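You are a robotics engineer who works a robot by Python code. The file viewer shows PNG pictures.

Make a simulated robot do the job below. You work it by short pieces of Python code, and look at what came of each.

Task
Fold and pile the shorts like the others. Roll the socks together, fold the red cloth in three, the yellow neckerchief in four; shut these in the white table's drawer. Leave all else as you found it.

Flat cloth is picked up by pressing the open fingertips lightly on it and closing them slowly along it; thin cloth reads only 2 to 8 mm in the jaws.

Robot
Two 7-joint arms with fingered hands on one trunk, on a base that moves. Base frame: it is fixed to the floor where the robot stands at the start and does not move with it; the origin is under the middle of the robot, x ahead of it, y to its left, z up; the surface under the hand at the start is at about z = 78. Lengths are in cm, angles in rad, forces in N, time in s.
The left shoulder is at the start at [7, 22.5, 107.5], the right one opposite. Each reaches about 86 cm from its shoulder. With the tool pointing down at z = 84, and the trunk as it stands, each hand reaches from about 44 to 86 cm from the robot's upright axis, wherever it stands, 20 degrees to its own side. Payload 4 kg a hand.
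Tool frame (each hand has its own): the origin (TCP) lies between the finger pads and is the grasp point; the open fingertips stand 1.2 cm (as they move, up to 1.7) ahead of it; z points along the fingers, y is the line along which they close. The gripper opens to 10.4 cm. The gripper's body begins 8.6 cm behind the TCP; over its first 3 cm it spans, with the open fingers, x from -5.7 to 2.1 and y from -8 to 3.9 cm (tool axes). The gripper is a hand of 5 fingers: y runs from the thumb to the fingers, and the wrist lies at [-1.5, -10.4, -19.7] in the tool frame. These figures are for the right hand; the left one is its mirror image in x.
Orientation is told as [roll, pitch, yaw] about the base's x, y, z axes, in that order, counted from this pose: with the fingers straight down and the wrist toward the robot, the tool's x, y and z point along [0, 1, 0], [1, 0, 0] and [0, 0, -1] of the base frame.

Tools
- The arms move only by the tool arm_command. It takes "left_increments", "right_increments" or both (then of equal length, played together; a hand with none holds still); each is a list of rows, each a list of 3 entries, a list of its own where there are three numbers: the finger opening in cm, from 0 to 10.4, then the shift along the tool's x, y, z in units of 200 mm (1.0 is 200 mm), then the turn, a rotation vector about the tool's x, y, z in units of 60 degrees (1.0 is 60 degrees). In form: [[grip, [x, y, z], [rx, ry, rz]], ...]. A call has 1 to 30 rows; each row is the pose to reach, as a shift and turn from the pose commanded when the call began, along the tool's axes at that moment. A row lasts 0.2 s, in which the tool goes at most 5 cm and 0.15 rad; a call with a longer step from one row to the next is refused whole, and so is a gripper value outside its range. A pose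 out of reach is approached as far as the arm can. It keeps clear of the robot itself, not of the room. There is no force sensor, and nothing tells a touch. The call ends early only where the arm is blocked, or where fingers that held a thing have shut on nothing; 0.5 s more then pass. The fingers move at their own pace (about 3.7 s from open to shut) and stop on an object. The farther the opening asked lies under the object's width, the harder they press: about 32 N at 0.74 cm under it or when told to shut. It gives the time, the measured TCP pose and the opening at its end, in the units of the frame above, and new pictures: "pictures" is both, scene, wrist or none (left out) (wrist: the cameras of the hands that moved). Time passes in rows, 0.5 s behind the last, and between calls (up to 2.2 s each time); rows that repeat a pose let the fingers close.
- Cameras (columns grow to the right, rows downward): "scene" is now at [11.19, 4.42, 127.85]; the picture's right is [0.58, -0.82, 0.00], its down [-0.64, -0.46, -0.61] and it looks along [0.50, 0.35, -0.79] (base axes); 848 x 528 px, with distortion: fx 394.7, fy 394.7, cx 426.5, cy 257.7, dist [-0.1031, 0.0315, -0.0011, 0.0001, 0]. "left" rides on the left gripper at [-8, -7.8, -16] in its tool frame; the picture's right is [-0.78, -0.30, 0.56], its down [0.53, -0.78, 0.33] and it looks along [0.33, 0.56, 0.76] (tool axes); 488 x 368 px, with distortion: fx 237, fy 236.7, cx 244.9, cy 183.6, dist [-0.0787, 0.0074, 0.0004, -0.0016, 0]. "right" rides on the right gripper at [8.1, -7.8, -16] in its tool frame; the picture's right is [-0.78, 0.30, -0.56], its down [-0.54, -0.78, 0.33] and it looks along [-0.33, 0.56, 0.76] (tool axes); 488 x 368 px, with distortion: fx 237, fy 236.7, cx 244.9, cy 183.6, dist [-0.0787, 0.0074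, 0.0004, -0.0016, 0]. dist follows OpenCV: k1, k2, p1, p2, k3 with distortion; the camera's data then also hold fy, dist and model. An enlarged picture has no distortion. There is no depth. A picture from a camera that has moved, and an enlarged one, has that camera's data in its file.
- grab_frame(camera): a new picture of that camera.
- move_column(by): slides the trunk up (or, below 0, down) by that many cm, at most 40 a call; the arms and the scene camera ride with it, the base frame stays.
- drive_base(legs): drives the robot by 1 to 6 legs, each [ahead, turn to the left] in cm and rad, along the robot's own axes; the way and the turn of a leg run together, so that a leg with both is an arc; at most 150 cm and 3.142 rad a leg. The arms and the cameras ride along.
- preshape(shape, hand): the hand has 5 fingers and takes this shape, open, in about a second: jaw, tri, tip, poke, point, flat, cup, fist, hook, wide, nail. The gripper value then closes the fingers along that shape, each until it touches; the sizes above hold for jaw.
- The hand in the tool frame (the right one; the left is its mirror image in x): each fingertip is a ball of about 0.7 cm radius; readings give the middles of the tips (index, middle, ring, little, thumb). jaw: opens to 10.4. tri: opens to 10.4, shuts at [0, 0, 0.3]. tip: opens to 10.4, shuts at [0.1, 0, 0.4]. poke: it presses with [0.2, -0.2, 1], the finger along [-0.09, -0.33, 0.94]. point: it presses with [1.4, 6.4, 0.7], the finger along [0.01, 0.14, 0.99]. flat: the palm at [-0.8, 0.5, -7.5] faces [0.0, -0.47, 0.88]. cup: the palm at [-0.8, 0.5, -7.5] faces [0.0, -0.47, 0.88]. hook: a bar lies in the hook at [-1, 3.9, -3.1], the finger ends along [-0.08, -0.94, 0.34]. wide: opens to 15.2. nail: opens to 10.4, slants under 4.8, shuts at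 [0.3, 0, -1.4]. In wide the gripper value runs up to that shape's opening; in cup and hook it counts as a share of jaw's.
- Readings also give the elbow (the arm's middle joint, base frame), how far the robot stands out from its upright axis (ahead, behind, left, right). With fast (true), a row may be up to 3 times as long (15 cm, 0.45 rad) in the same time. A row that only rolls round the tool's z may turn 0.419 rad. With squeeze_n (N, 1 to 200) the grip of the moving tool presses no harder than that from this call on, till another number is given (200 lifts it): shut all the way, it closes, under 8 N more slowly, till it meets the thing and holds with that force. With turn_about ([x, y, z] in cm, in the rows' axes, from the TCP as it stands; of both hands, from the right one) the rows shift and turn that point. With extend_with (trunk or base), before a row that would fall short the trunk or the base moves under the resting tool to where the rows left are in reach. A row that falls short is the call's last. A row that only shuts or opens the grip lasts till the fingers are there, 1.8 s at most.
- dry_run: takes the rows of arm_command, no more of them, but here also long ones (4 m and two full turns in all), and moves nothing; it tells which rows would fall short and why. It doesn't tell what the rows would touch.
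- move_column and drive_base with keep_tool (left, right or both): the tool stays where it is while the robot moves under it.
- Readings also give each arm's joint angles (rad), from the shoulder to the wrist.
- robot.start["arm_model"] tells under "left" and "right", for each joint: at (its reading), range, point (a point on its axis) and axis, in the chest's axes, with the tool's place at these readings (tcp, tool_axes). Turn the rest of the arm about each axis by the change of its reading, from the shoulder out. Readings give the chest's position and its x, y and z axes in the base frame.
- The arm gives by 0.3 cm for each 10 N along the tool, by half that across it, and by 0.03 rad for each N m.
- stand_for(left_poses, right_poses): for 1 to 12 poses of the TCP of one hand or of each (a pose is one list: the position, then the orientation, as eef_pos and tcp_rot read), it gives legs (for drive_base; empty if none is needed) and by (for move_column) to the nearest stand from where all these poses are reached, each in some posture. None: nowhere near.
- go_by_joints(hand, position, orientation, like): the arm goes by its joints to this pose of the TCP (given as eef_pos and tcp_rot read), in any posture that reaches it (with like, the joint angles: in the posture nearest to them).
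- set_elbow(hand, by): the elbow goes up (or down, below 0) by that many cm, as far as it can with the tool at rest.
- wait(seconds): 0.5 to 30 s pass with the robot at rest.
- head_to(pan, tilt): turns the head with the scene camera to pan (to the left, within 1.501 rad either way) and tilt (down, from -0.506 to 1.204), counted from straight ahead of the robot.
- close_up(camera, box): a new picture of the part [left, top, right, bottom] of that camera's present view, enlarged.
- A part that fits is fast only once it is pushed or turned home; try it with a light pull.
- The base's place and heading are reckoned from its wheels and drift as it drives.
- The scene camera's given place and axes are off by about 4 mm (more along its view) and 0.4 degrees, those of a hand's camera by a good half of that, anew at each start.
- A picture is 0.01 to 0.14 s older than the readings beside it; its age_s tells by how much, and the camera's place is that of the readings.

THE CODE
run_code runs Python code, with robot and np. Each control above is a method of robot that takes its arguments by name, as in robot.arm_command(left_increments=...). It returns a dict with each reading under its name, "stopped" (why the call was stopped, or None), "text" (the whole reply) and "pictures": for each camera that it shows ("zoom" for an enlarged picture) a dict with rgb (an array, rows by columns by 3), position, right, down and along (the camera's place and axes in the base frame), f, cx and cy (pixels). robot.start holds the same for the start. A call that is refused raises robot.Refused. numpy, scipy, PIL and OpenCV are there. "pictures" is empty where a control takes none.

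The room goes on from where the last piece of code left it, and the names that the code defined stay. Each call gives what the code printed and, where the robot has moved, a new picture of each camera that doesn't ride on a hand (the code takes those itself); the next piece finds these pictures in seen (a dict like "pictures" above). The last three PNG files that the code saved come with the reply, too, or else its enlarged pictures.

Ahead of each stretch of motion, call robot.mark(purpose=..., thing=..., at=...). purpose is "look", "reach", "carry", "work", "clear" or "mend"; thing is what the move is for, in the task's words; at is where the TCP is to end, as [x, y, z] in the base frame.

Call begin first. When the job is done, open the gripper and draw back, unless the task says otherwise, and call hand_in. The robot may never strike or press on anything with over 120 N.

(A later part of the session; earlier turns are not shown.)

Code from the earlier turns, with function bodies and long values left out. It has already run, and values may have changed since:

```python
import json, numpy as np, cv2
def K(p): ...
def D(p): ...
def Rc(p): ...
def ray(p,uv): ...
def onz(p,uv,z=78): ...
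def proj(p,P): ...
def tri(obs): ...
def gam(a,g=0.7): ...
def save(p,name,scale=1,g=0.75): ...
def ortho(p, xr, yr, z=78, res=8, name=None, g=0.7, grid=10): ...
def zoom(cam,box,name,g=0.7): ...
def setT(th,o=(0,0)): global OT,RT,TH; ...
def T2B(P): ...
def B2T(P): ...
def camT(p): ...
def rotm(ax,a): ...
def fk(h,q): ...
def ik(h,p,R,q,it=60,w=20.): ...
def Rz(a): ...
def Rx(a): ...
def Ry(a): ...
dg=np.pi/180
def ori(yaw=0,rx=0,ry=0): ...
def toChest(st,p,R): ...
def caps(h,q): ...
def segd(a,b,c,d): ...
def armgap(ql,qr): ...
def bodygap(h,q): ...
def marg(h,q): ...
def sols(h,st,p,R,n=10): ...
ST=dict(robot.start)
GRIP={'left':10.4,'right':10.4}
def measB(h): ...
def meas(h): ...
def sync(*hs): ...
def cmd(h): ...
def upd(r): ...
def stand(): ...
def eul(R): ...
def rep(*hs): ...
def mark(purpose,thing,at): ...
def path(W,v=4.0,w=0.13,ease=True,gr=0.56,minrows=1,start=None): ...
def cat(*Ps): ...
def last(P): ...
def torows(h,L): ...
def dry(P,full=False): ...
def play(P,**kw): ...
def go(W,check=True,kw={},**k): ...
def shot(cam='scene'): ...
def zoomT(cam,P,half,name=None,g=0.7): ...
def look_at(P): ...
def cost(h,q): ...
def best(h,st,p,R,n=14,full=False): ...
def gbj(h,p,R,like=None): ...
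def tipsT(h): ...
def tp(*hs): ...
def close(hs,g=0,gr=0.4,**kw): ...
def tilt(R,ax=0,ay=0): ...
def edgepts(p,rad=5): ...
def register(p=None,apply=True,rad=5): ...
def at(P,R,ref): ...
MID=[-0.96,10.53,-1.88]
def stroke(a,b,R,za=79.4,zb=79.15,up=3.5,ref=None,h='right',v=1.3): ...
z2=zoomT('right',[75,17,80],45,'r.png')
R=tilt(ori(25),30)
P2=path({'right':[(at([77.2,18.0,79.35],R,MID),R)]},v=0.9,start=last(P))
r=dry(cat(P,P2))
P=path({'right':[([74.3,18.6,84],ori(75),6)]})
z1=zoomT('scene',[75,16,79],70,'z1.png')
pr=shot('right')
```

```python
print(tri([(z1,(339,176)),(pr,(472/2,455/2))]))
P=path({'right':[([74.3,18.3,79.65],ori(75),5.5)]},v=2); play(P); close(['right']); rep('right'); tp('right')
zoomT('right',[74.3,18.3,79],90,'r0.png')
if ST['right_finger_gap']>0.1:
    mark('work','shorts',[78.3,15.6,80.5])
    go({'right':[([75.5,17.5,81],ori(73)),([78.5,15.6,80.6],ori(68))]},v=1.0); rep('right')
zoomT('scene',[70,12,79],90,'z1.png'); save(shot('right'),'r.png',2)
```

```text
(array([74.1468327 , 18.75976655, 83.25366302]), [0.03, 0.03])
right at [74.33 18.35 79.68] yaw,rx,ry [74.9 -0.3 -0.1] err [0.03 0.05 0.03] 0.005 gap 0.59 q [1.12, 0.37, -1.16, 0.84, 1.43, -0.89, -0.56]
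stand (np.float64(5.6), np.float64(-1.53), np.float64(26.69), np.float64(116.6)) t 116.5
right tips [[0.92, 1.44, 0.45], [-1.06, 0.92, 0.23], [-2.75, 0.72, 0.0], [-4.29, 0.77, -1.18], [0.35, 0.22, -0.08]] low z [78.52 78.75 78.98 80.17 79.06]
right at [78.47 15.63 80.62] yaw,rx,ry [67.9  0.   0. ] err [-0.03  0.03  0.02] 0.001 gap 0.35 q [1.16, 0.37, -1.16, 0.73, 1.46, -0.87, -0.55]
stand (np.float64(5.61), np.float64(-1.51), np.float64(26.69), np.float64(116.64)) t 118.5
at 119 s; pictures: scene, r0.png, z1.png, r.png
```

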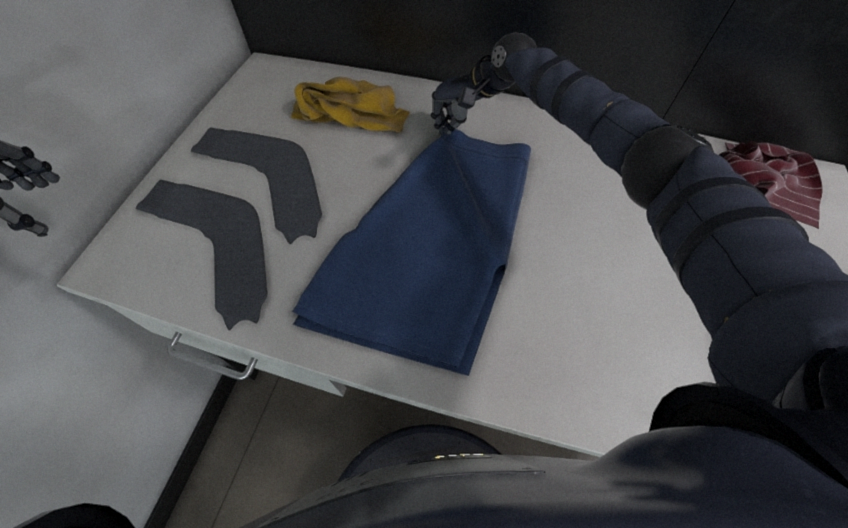

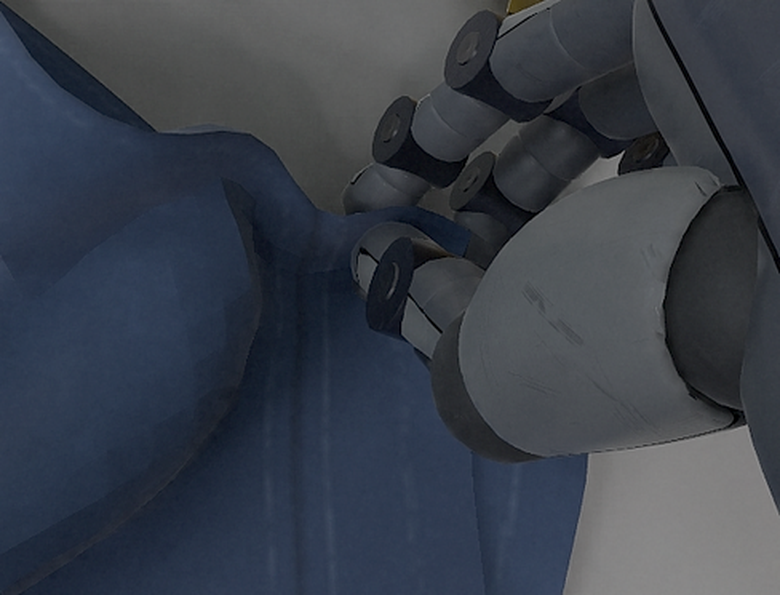

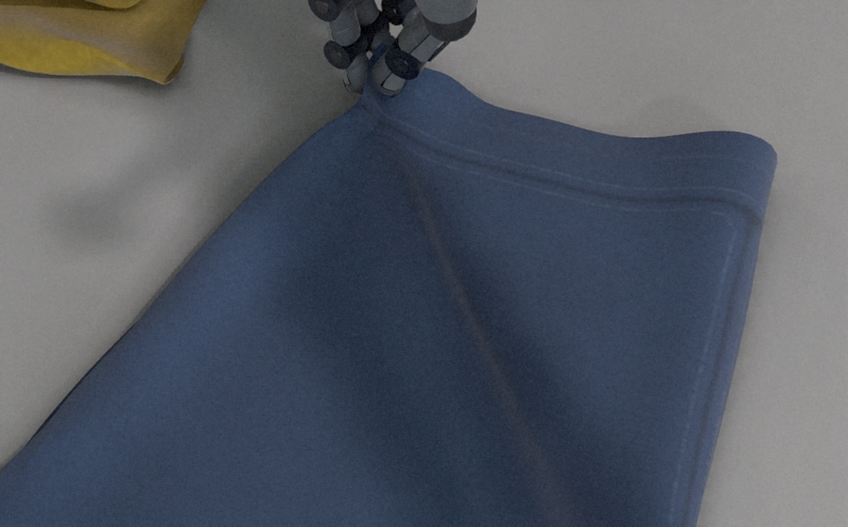

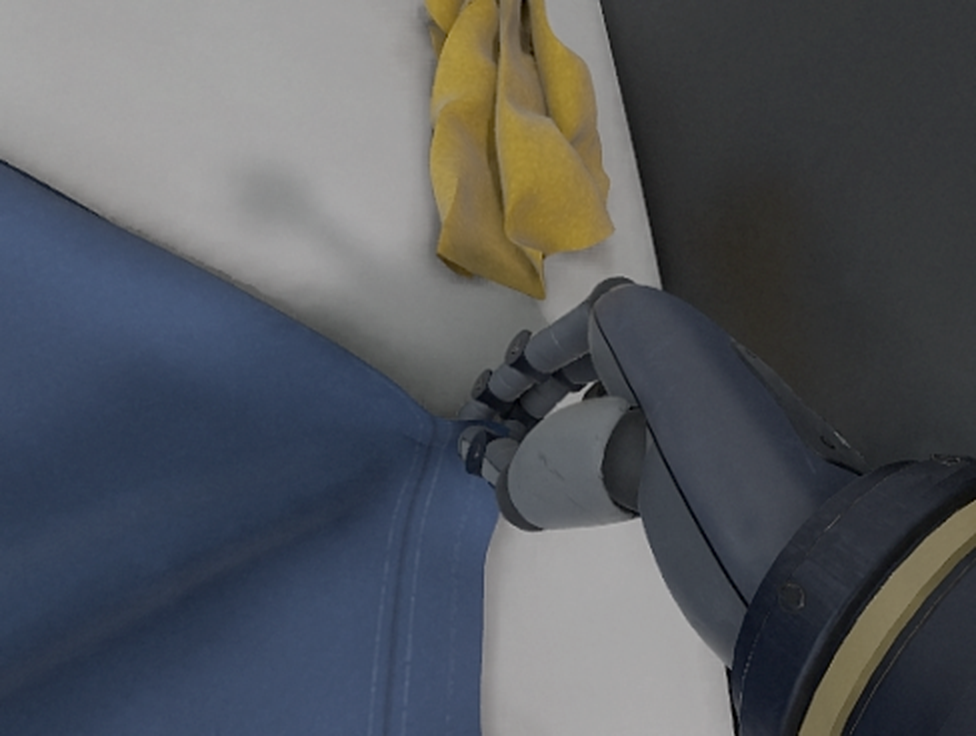

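```python
mark('clear','shorts',[66,8,96])
P=path({'right':[([78.5,16.3,80.6],None,3.0),([78,17,85],ori(62),5),([62,6,97],ori(35),7)]}); play(P)
mark('reach','shorts',[79,8,79])
r=upd(robot.drive_base(legs=[[0,-26*dg]])); sync(); look_at([54,5,78]); sync(); register(); rep()
pz=zoomT('scene',[56,14,78],190); ortho(pz,(25,90),(-15,40),z=78.6,name='o0.png',res=13,grid=5)
```

```text
reg dX,dY,deg [-0.03 -0.13] -1.07 {'near': (38, -0.01), 'far': (50, 0.03), 'right': (10, 0.28), 'left': (19, -0.23)}
left at [ 54.37  40.96 100.02] yaw,rx,ry [12.  -9.3 -3.5] err [0. 0. 0.] 0.0 gap 7.14 q [0.26, 1.13, 0.13, 2.0, 1.09, -1.44, 0.57]
right at [ 59.84 -18.81  97.04] yaw,rx,ry [ 9.8  0.3 -0.1] err [0. 0. 0.] 0.0 gap 7.06 q [1.28, 0.92, -1.22, 2.05, 0.95, -1.36, 0.95]
stand (np.float64(5.58), np.float64(-1.67), np.float64(1.54), np.float64(116.65)) t 126.1
at 126 s; pictures: scene, o0.png
```

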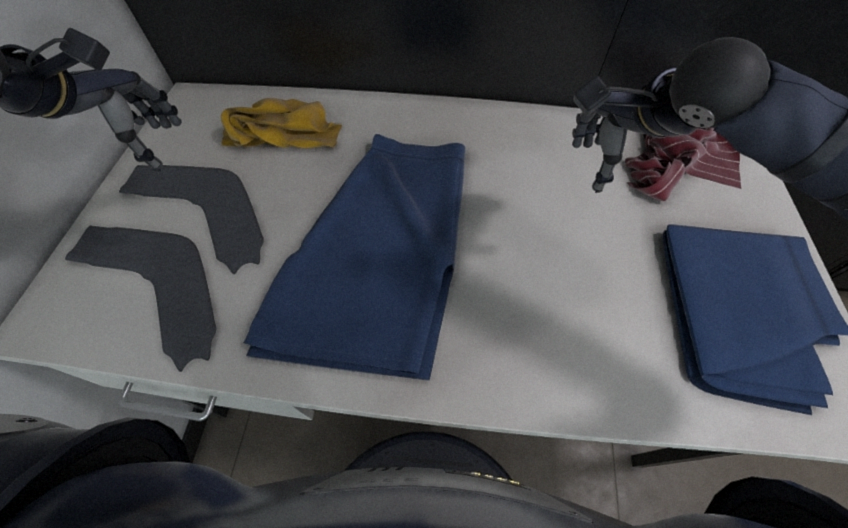

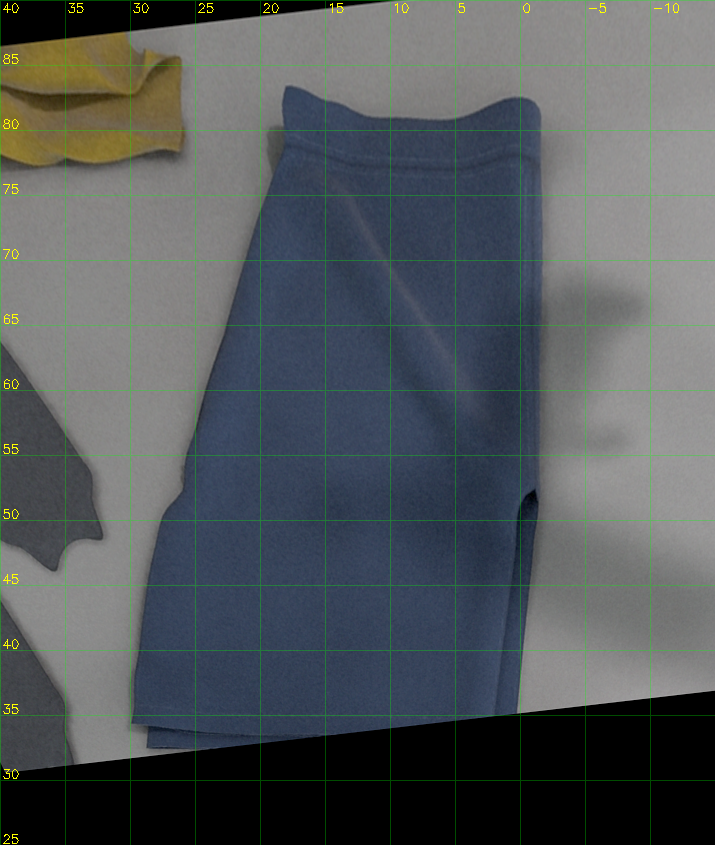

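```python
def pinchpose(h,C,yaw,g,zf,zt):
    """C: xy of the middle between tips; zf, zt: heights of the undersides of fingers and thumb"""
    s=g+1.45; a=np.arcsin(np.clip((zt-zf-0.09)/max(s,2.4),-0.3,0.3))
    R=ori(yaw)@Rx(a); f=np.array([0,g/2+0.7,0.37]); z=zf+0.7-(R@f)[2]
    return np.array([C[0],C[1],z]),R,g
def pinchrows(h,C,yaw,g0,zf,zt,fix=0,gend=0.8,step=0.4):
    """fix=-1: thumb stays, +1: fingers stay, 0: both move"""
    d=np.array([np.cos(yaw*dg),np.sin(yaw*dg)]); L=[]
    for g in np.arange(g0-step,1.25,-step):
        L.append(pinchpose(h,np.array(C)+fix*d*(g0-g)/2,yaw,g,zf,zt))
    p,R,_=pinchpose(h,np.array(C)+fix*d*(g0-gend)/2,yaw,gend,zf,zt)
    return L+[(p,R,0.0)]*4
C=[78.0,8.7]
p,R,g=pinchpose('left',C,0,5.6,77.87,78.4); print(p,eul(R))
P=path({'left':[([70,20,94],ori(4),6.5),(p+[0,0,4],R,g)]}); r=dry(cat(P,path({'left':[(p,R,g)]},start=last(P))))
if 'every row' in r['text']:
    play(P); rep('left'); pl=shot('left'); save(pl,'l.png',2); ortho(pl,(62,92),(-8,24),z=78.3,name='o1.png',res=22,grid=5)
```

```text
[78.          8.7        79.15771841] [0.  0.  3.6]
dry(16 rows): every row is in reach
left fingertips at the last pose, as now bent (base frame): [[76.1, 32.1, 78.6], [75.7, 33.9, 78.6], [75.3, 35.4, 79.0], [74.7, 36.8, 80.2], [67.9, 30.3, 79.2]]
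left at [78.02  8.7  83.17] yaw,rx,ry [-0.1  0.1  3.6] err [ 0.02 -0.    0.01] 0.003 gap 5.54 q [1.04, 0.1, -0.8, 0.9, 0.43, -1.19, 0.53]
stand (np.float64(5.59), np.float64(-1.68), np.float64(1.54), np.float64(116.66)) t 129.3
at 129 s; pictures: scene, l.png, o1.png
```

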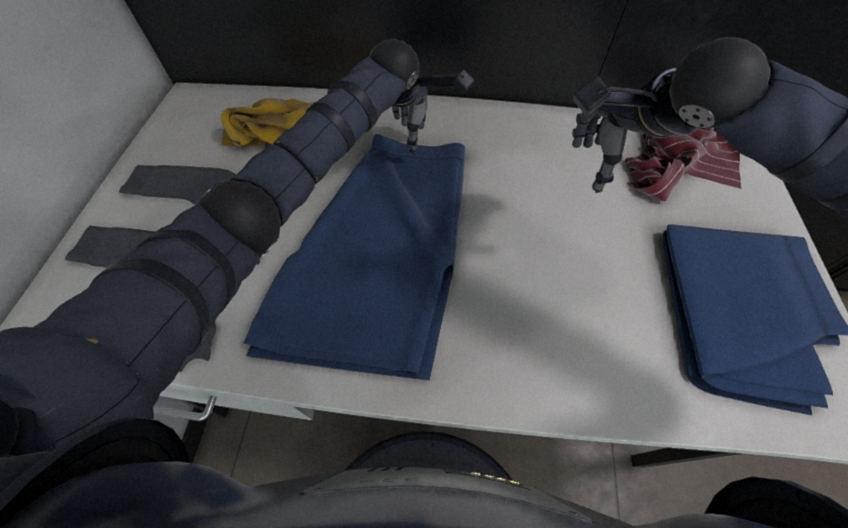

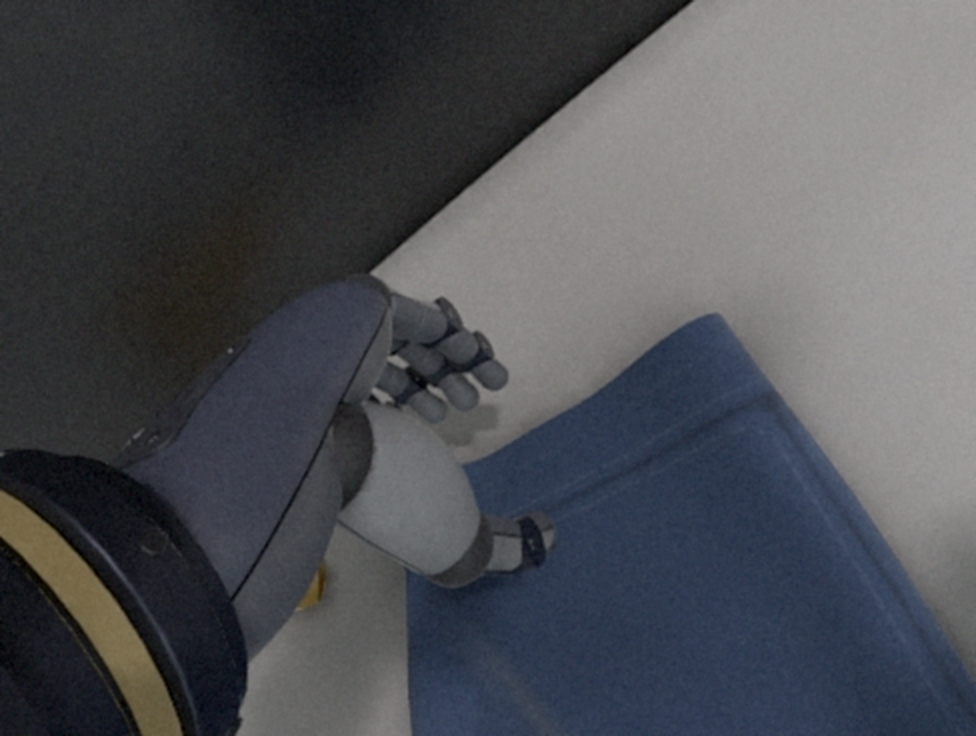

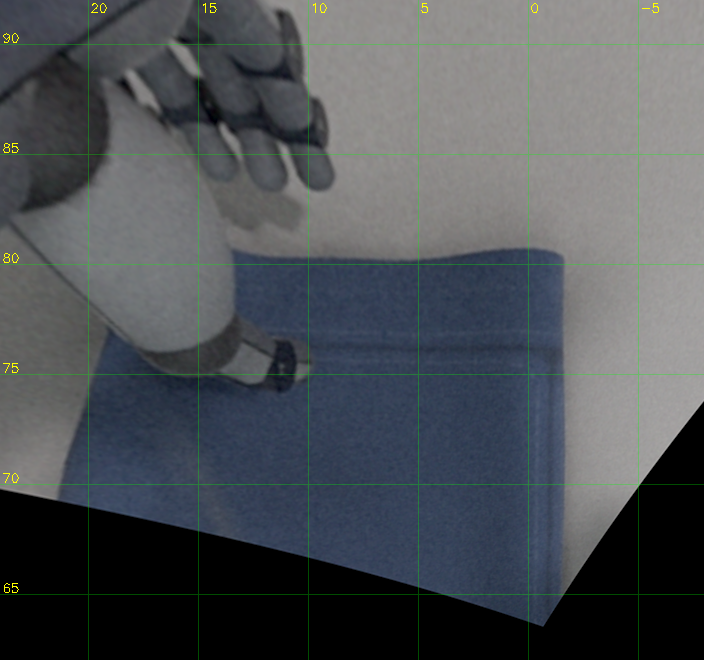

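```python
C=[77.9,8.5]
p,R,g=pinchpose('left',C,0,5.6,77.87,78.4)
play(path({'left':[(p,R,g)]},v=1.5)); rep('left'); tp('left')
play({'left':pinchrows('left',C,0,5.6,77.87,78.4,fix=-1)}); rep('left'); tp('left')
zoomT('left',[76,8.5,79],110,'l.png'); zoomT('scene',[74,8,79],80,'z1.png');
```

```text
left at [77.94  8.53 79.4 ] yaw,rx,ry [-0.1  0.1  3.3] err [0.04 0.03 0.24] 0.005 gap 5.5 q [1.0, 0.08, -0.81, 0.82, 0.41, -1.09, 0.53]
stand (np.float64(5.5), np.float64(-1.68), np.float64(1.54), np.float64(116.66)) t 130.6
left tips [[-0.63, 3.47, 0.42], [1.14, 3.4, 0.33], [2.73, 3.6, 0.15], [4.23, 3.82, -1.15], [0.01, -3.54, 0.23]] low z [78.08 78.18 78.35 79.64 78.68]
left at [75.51  8.42 79.39] yaw,rx,ry [-0.2 -0.1 10.2] err [ 0.01 -0.08  0.25] 0.008 gap 0.74 q [1.0, 0.08, -0.79, 0.84, 0.47, -1.22, 0.5]
stand (np.float64(5.54), np.float64(-1.67), np.float64(1.54), np.float64(116.66)) t 133.9
left tips [[-0.65, 1.3, 0.34], [1.24, 0.94, 0.34], [2.74, 0.75, -0.06], [4.33, 0.98, -1.15], [-0.11, 0.04, -0.21]] low z [78.13 78.19 78.61 79.64 78.89]
at 134 s; pictures: scene, l.png, z1.png
```

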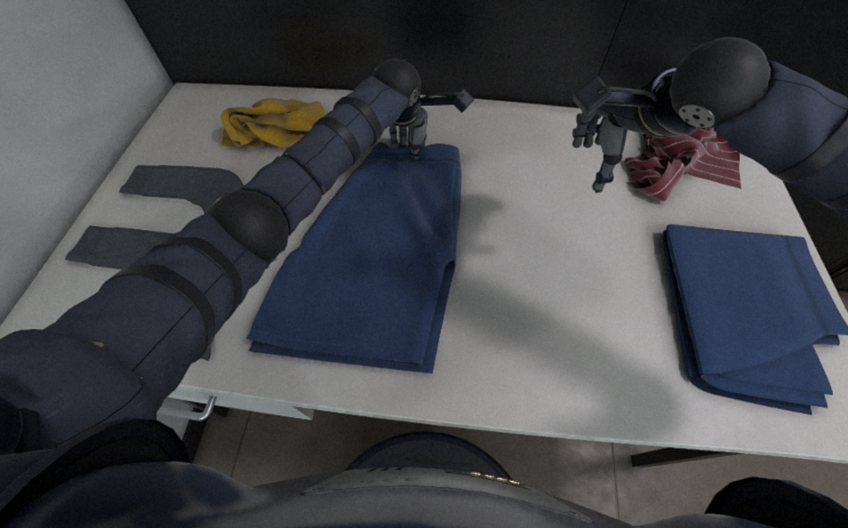

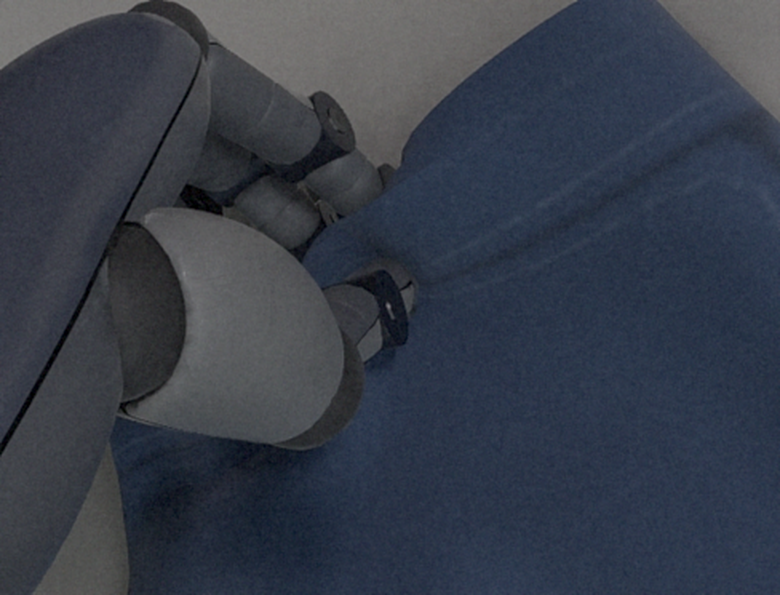

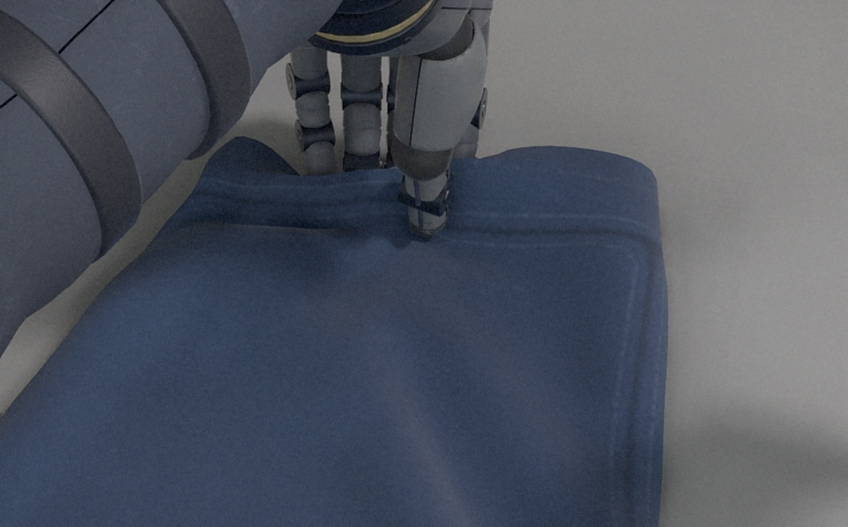

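```python
mark('work','shorts',[68,8.5,93])
go({'left':[([75,8.5,82],ori(0,0,8)),([71.5,8.5,88],ori(0,0,0))]},v=2); rep('left')
zoomT('left',[72,8.5,84],150,'l.png'); zoomT('right',[72,8,83],80,'r.png'); zoomT('scene',[66,8,80],120,'z1.png');
```

```text
left at [71.48  8.51 88.01] yaw,rx,ry [-0.   0.2  0.2] err [-0.02  0.01  0.01] 0.005 gap 0.27 q [0.92, 0.26, -0.8, 1.42, 0.39, -1.44, 0.69]
stand (np.float64(5.6), np.float64(-1.69), np.float64(1.54), np.float64(116.66)) t 136.2
at 137 s; pictures: scene, l.png, r.png, z1.png
```

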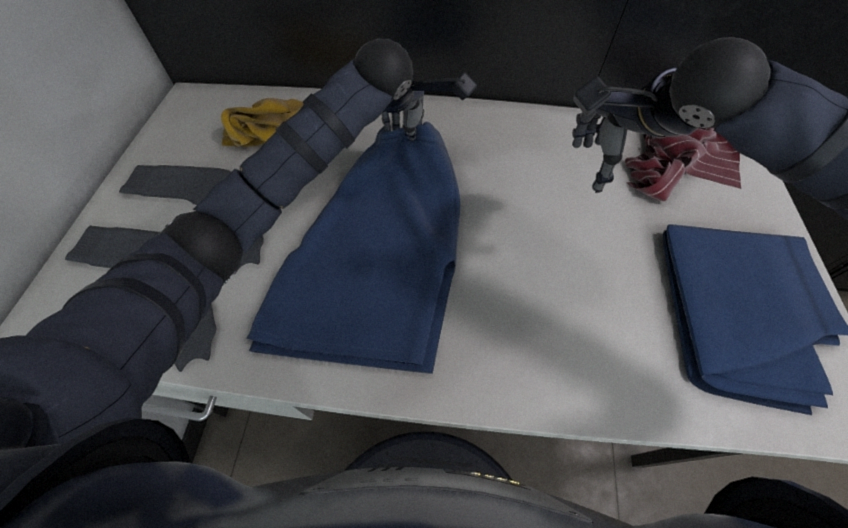

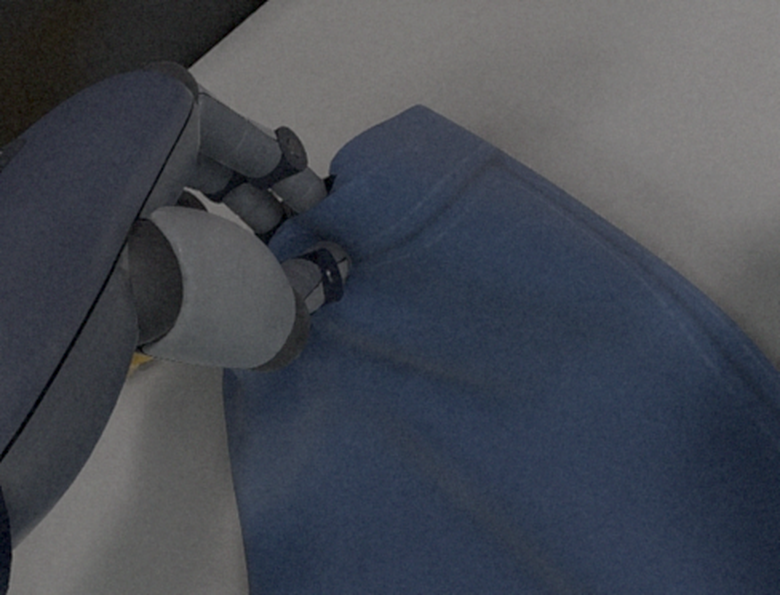

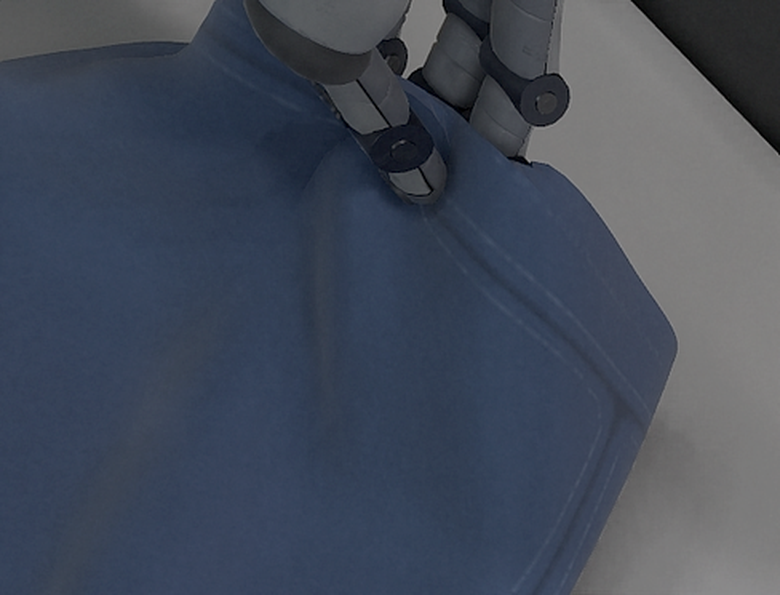

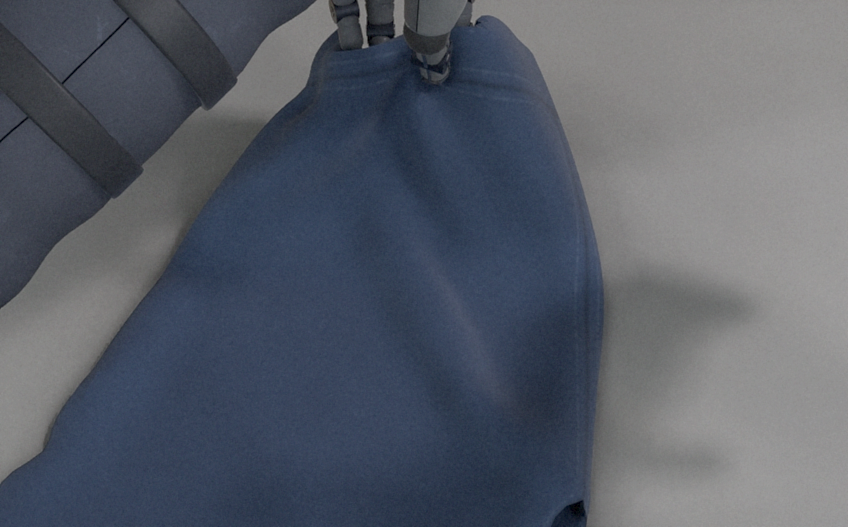

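```python
go({'left':[([68,8.5,92],ori(0,0,-6)),([63,8.7,95.5],ori(0,0,-18))]},v=2.2)
r=upd(robot.drive_base(legs=[[-21,0]])); sync(); register(); rep()
zoomT('left',[45,8.5,84],200,'l.png'); zoomT('scene',[50,10,82],130,'z1.png'); save(shot('right'),'r.png',2)
```

```text
reg dX,dY,deg [ 0.03 -0.35] 0.13 {'near': (0, -0.85), 'far': (59, 0.07), 'right': (12, 0.11), 'left': (39, -0.12)}
left at [42.62  8.43 95.48] yaw,rx,ry [  0.6   0.3 -18. ] err [0. 0. 0.] 0.0 gap 0.27 q [0.78, 0.43, -0.83, 2.04, 0.16, -1.58, 0.89]
right at [ 39.83 -19.12  96.99] yaw,rx,ry [10.6  0.2 -0.1] err [0. 0. 0.] 0.0 gap 7.06 q [1.28, 0.92, -1.22, 2.05, 0.95, -1.36, 0.95]
stand (np.float64(-14.63), np.float64(-2.67), np.float64(2.27), np.float64(116.64)) t 140.8
at 141 s; pictures: scene, l.png, z1.png, r.png
```

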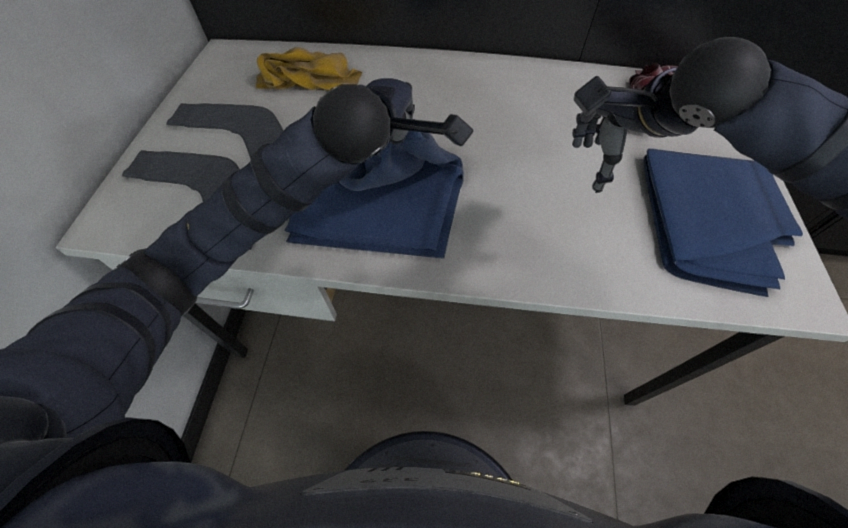

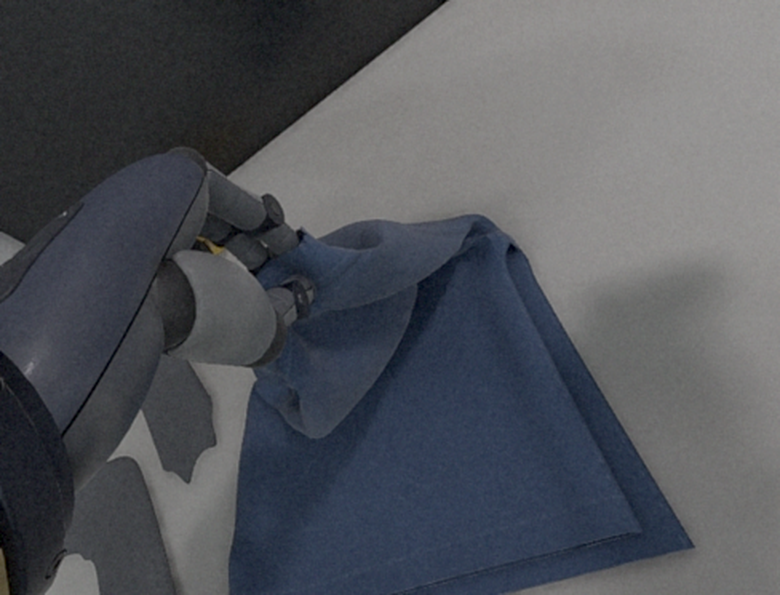

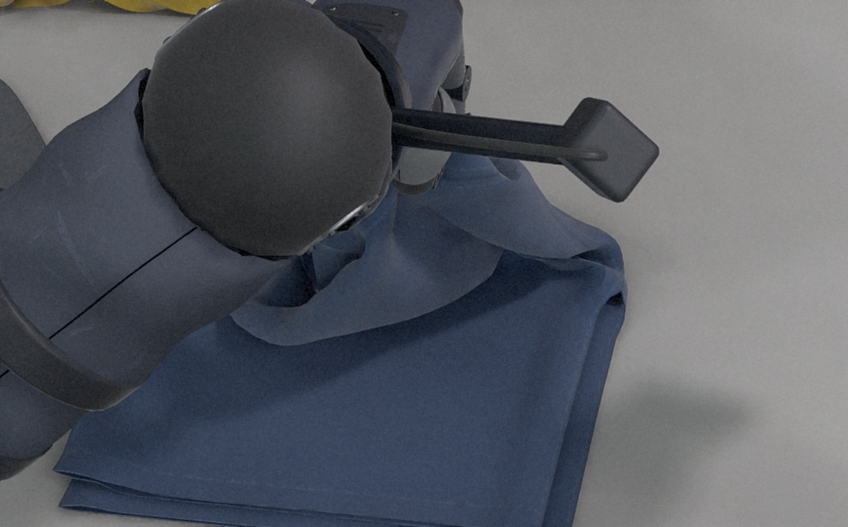

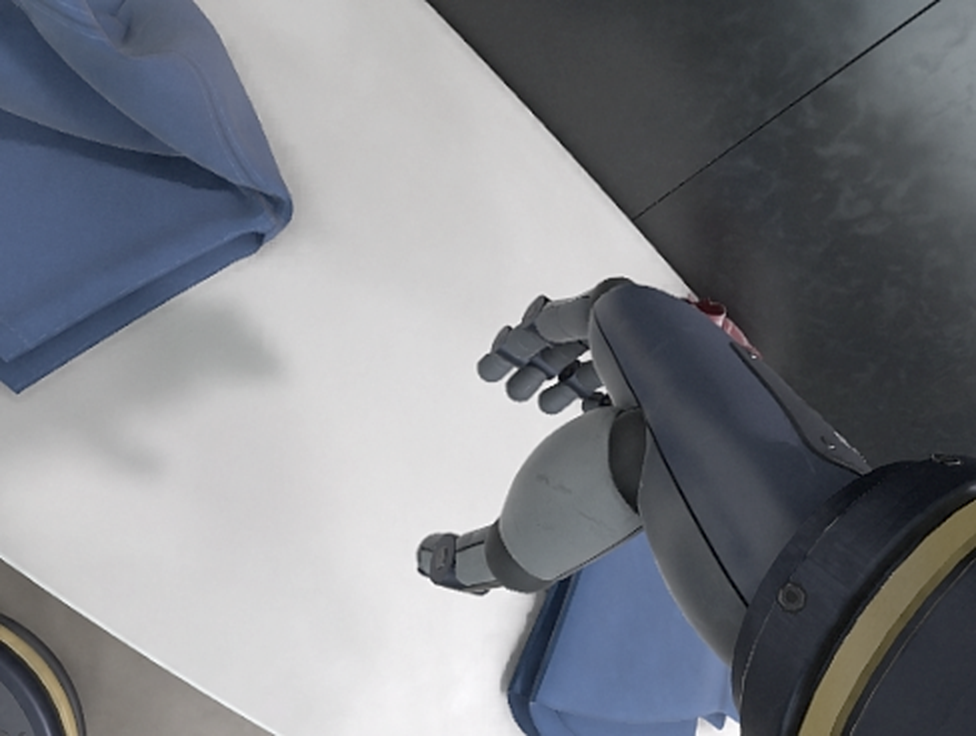

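```python
save(shot('left'),'l.png',2,0.6)
z=camT(robot.close_up(camera='left',box=[190,150,370,330])['pictures']['zoom']); save(z,'z1.png',2,0.55)
z=camT(robot.close_up(camera='right',box=[0,0,170,130])['pictures']['zoom']); save(z,'r.png',2,0.8)
print(ST['left_fingertips'])
```

```text
[[-0.74, 1.11, 0.44], [1.11, 0.95, 0.45], [2.8, 0.43, 0.13], [4.32, 0.58, -1.18], [-0.03, 0.28, -0.24]]
at 141 s; pictures: l.png, z1.png, r.png
```

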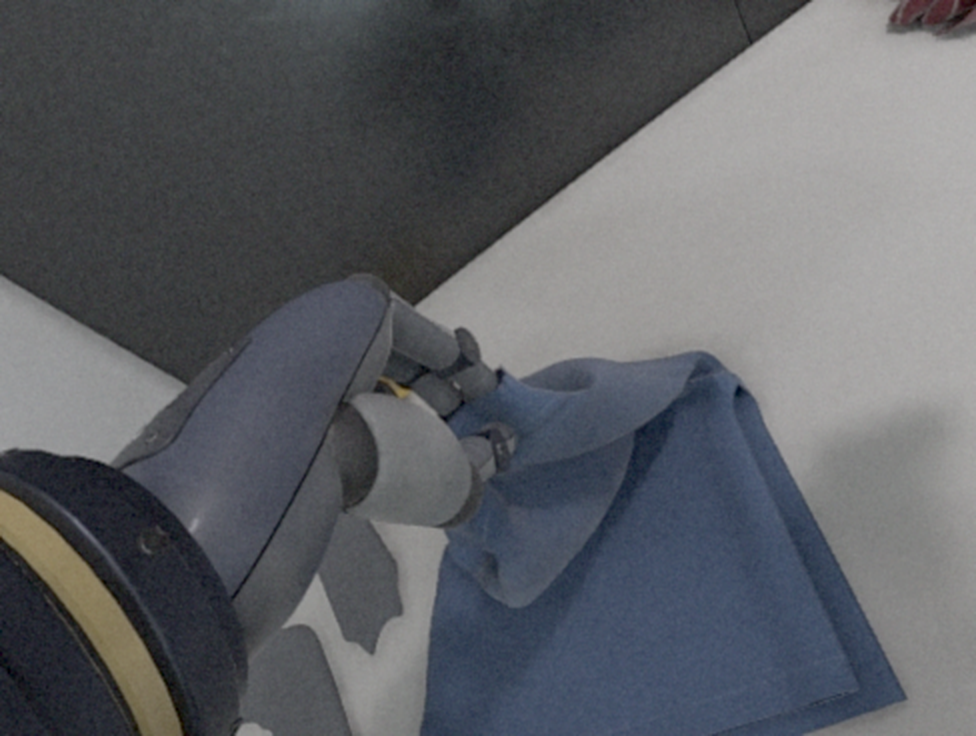

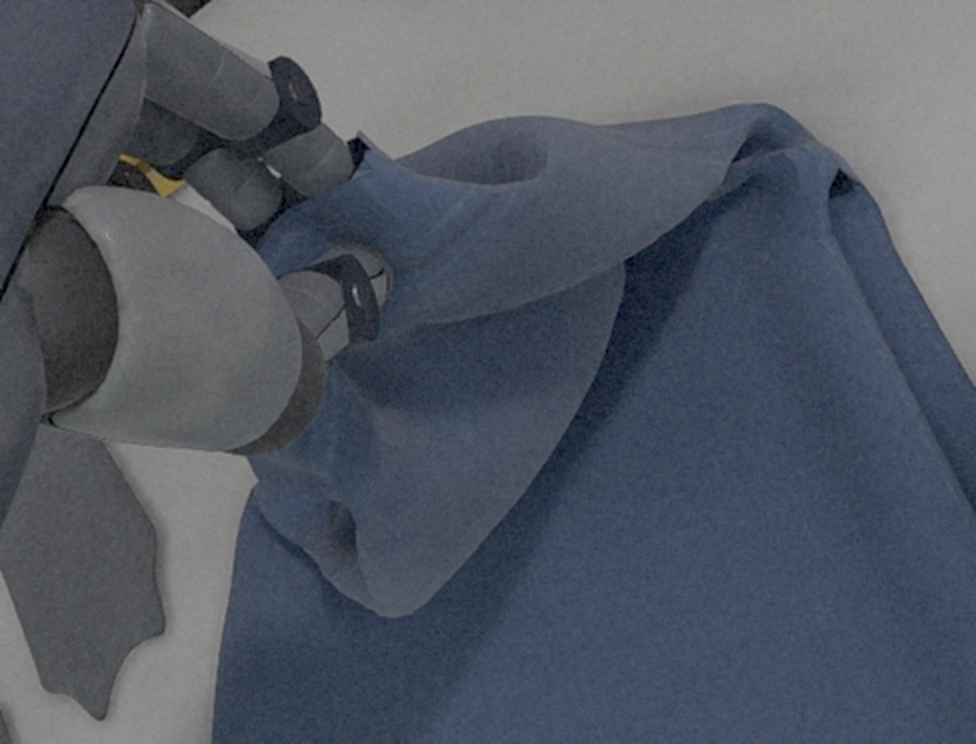

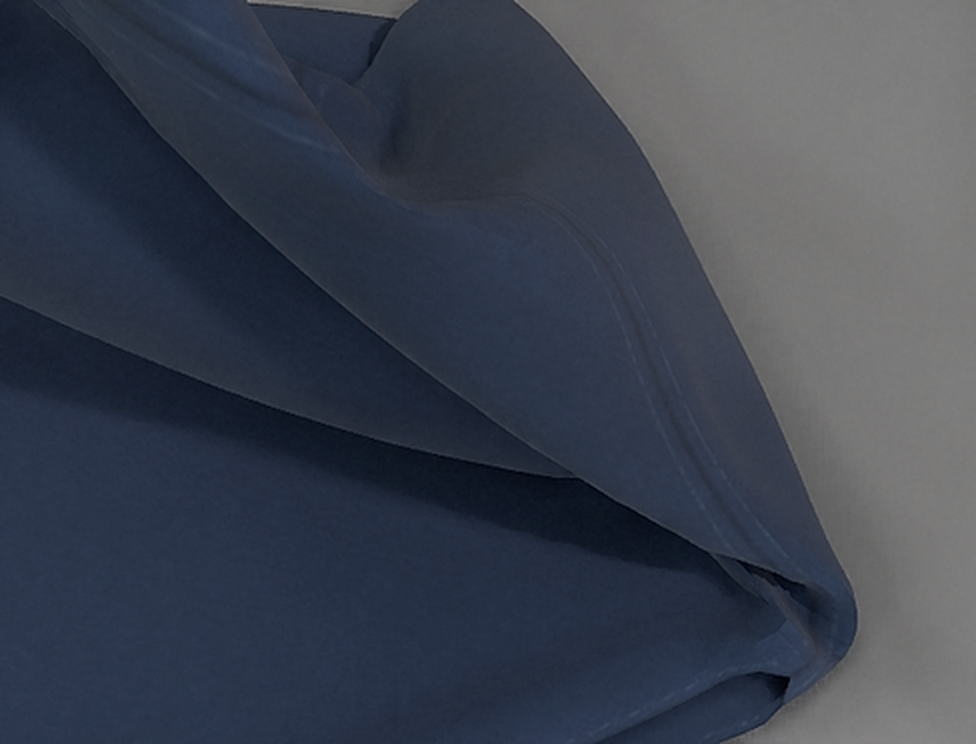

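```python
mark('look','shorts',[52,-14,95])
R=ori(95,12,0)
P=path({'right':[([53,-13,95],R,7)]}); r=dry(P)
if 'every row' in r['text']:
    play(P); rep('right'); pr=shot('right'); save(pr,'r.png',2,0.8); zoomT('right',[48,10,86],110,'z1.png',0.7)
```

```text
dry(14 rows): every row is in reach
right fingertips at the last pose, as now bent (base frame): [[52.4, 7.1, 95.5], [53.9, 7.9, 95.6], [55.5, 8.5, 96.0], [56.9, 8.9, 97.3], [56.1, -0.3, 93.9]]
right at [ 52.94 -12.98  95.02] yaw,rx,ry [95. 12. -0.] err [-0.06  0.02  0.02] 0.001 gap 7.1 q [1.35, 0.33, -1.04, 0.59, 1.92, -1.5, -1.43]
stand (np.float64(-14.72), np.float64(-2.7), np.float64(2.27), np.float64(116.69)) t 144.5
at 144 s; pictures: scene, r.png, z1.png
```

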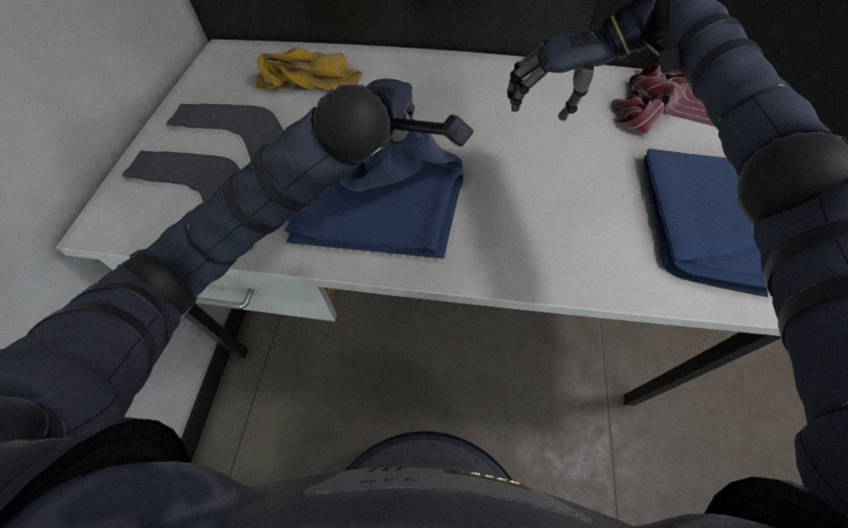

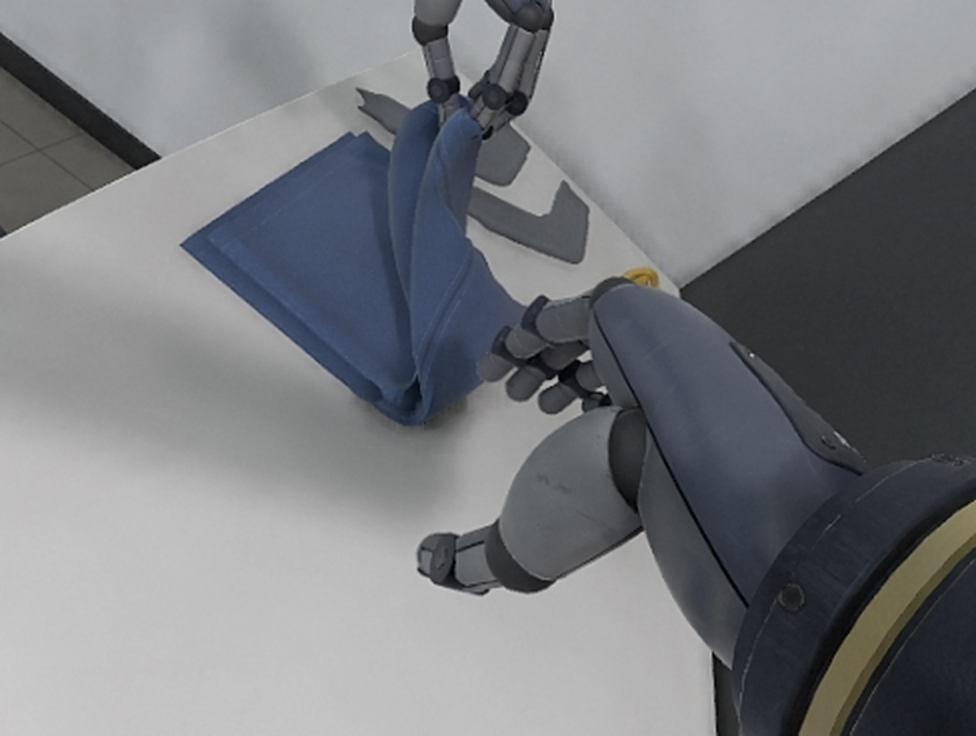

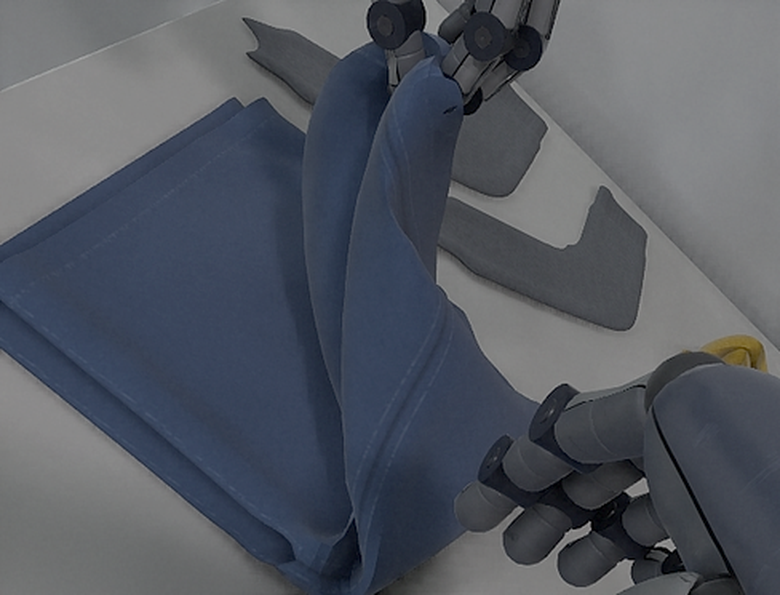

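```python
R=ori(80,12,0)
P=path({'right':[([62,-11,95],R,7)]}); r=dry(P)
if 'every row' in r['text']:
    play(P); rep('right'); pr=shot('right'); save(pr,'r.png',2,0.8); zoomT('right',[52,12,84],110,'z1.png',0.7)
```

```text
dry(5 rows): right hand would fall short: row 2, 3, 4, 5 (row 2: joint 4 at its end (1 is at the shoulder); short by 0.4 cm and 0.0 rad; no clear posture reaches the last pose from here; it does with the base 10.0 cm ahead and 0.0 to the left; it does with the tool turned by [0.07, -0.506, -0.105] rad about the base axes; with extend_with the robot looks for a place from which the rows are in reach)
right fingertips at the last pose, as now bent (base frame): [[61.4, 12.1, 95.5], [63.0, 12.5, 95.5], [64.7, 12.7, 95.9], [66.3, 12.7, 97.1], [63.0, 4.0, 93.9]]
at 144 s; pictures: scene
```

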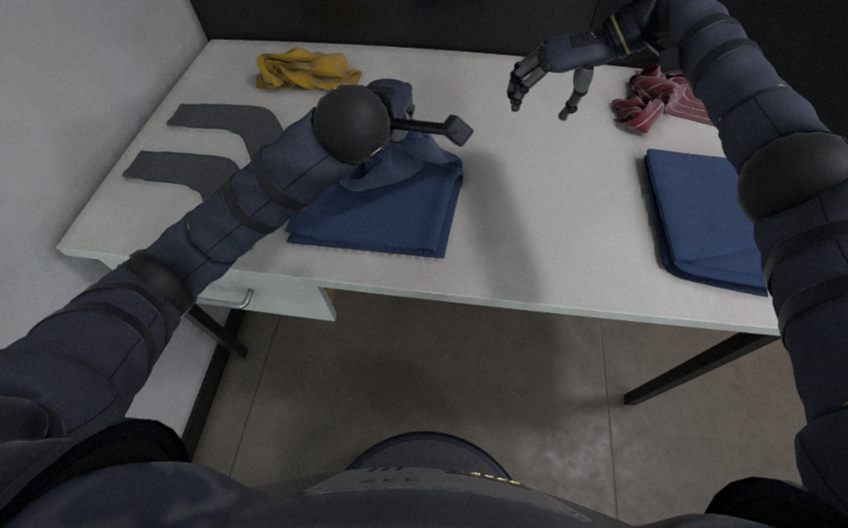

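```python
R=ori(68,8,-14)
P=path({'right':[([60,-12,96],R,7)]}); r=dry(P)
if 'every row' in r['text']:
    play(P); rep('right'); pr=shot('right'); save(pr,'r.png',2,0.8); zoomT('right',[52,12,84],110,'z1.png',0.7)
```

```text
dry(6 rows): every row is in reach
right fingertips at the last pose, as now bent (base frame): [[60.5, 10.7, 96.5], [62.2, 10.7, 96.8], [63.8, 10.6, 97.5], [65.0, 10.3, 99.0], [60.7, 2.5, 94.9]]
right at [ 59.92 -11.95  96.07] yaw,rx,ry [ 67.9   8.2 -14.1] err [-0.08  0.05  0.07] 0.005 gap 7.1 q [1.33, 0.41, -1.1, 0.85, 1.74, -1.0, -1.01]
stand (np.float64(-14.7), np.float64(-2.65), np.float64(2.27), np.float64(116.68)) t 146.1
at 146 s; pictures: scene, r.png, z1.png
```

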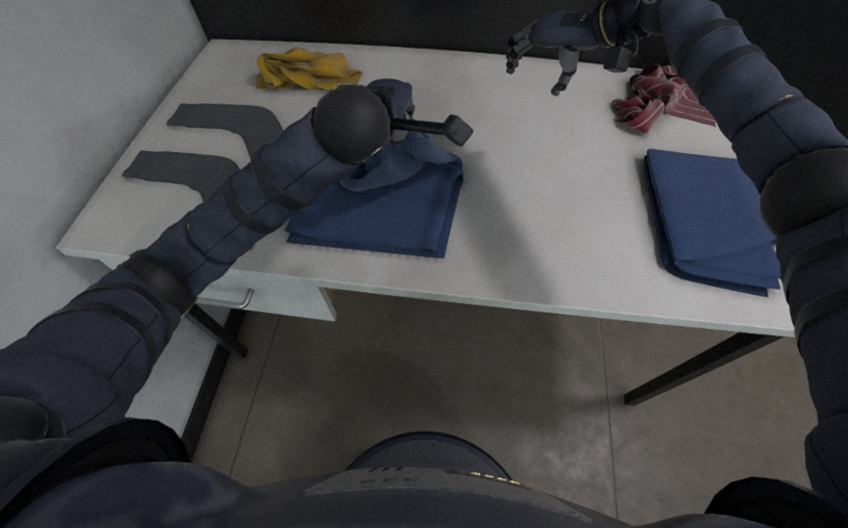

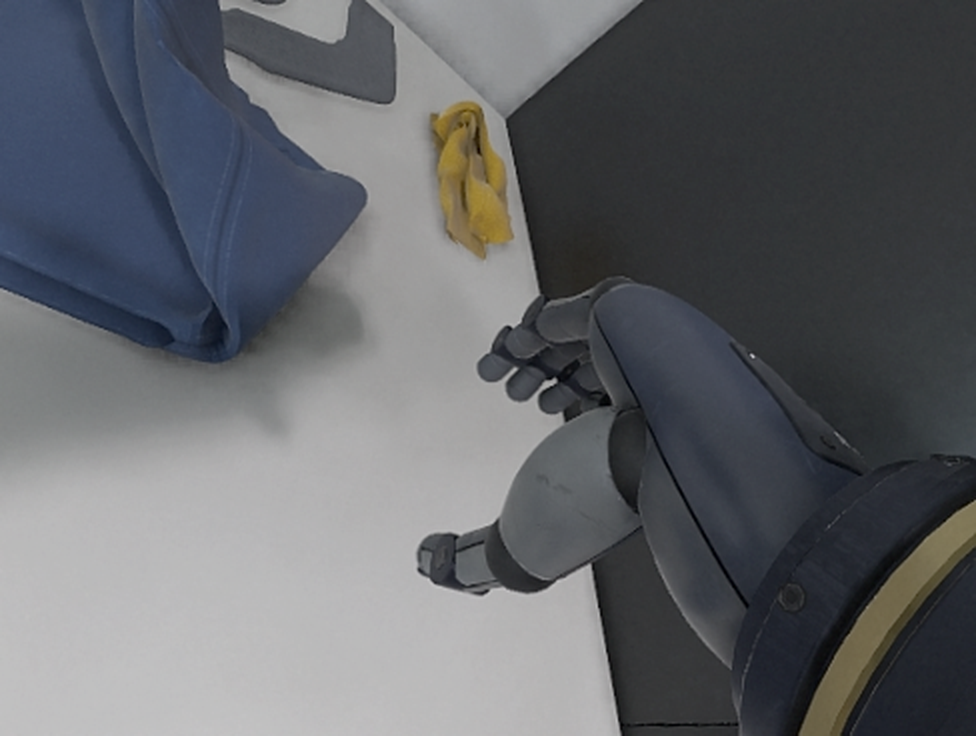

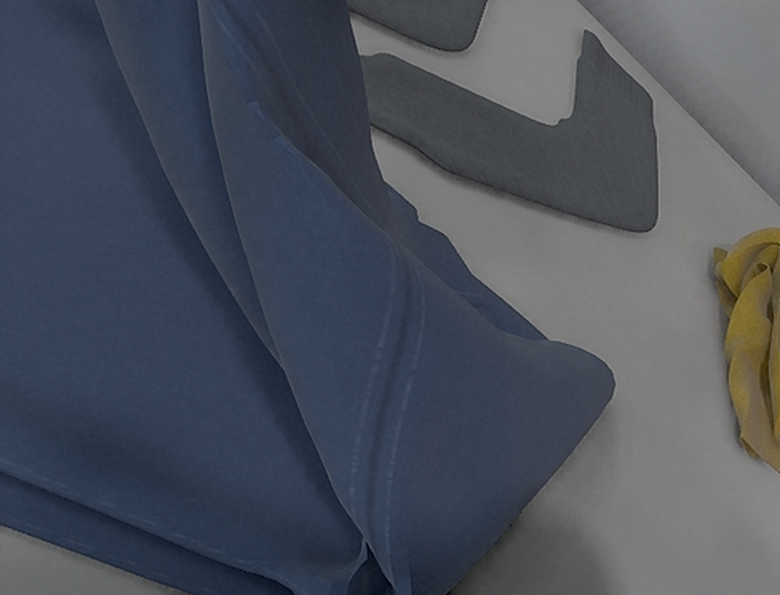

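```python
za=camT(robot.close_up(camera='scene',box=[320,120,440,200])['pictures']['zoom']); save(za,'z1.png',1,0.55)
zb=camT(robot.close_up(camera='left',box=[200,180,340,320])['pictures']['zoom']); save(zb,'l.png',2,0.55)
print(zb['rgb'].shape)
```

```text
(372, 488, 3)
at 146 s; pictures: z1.png, l.png
```

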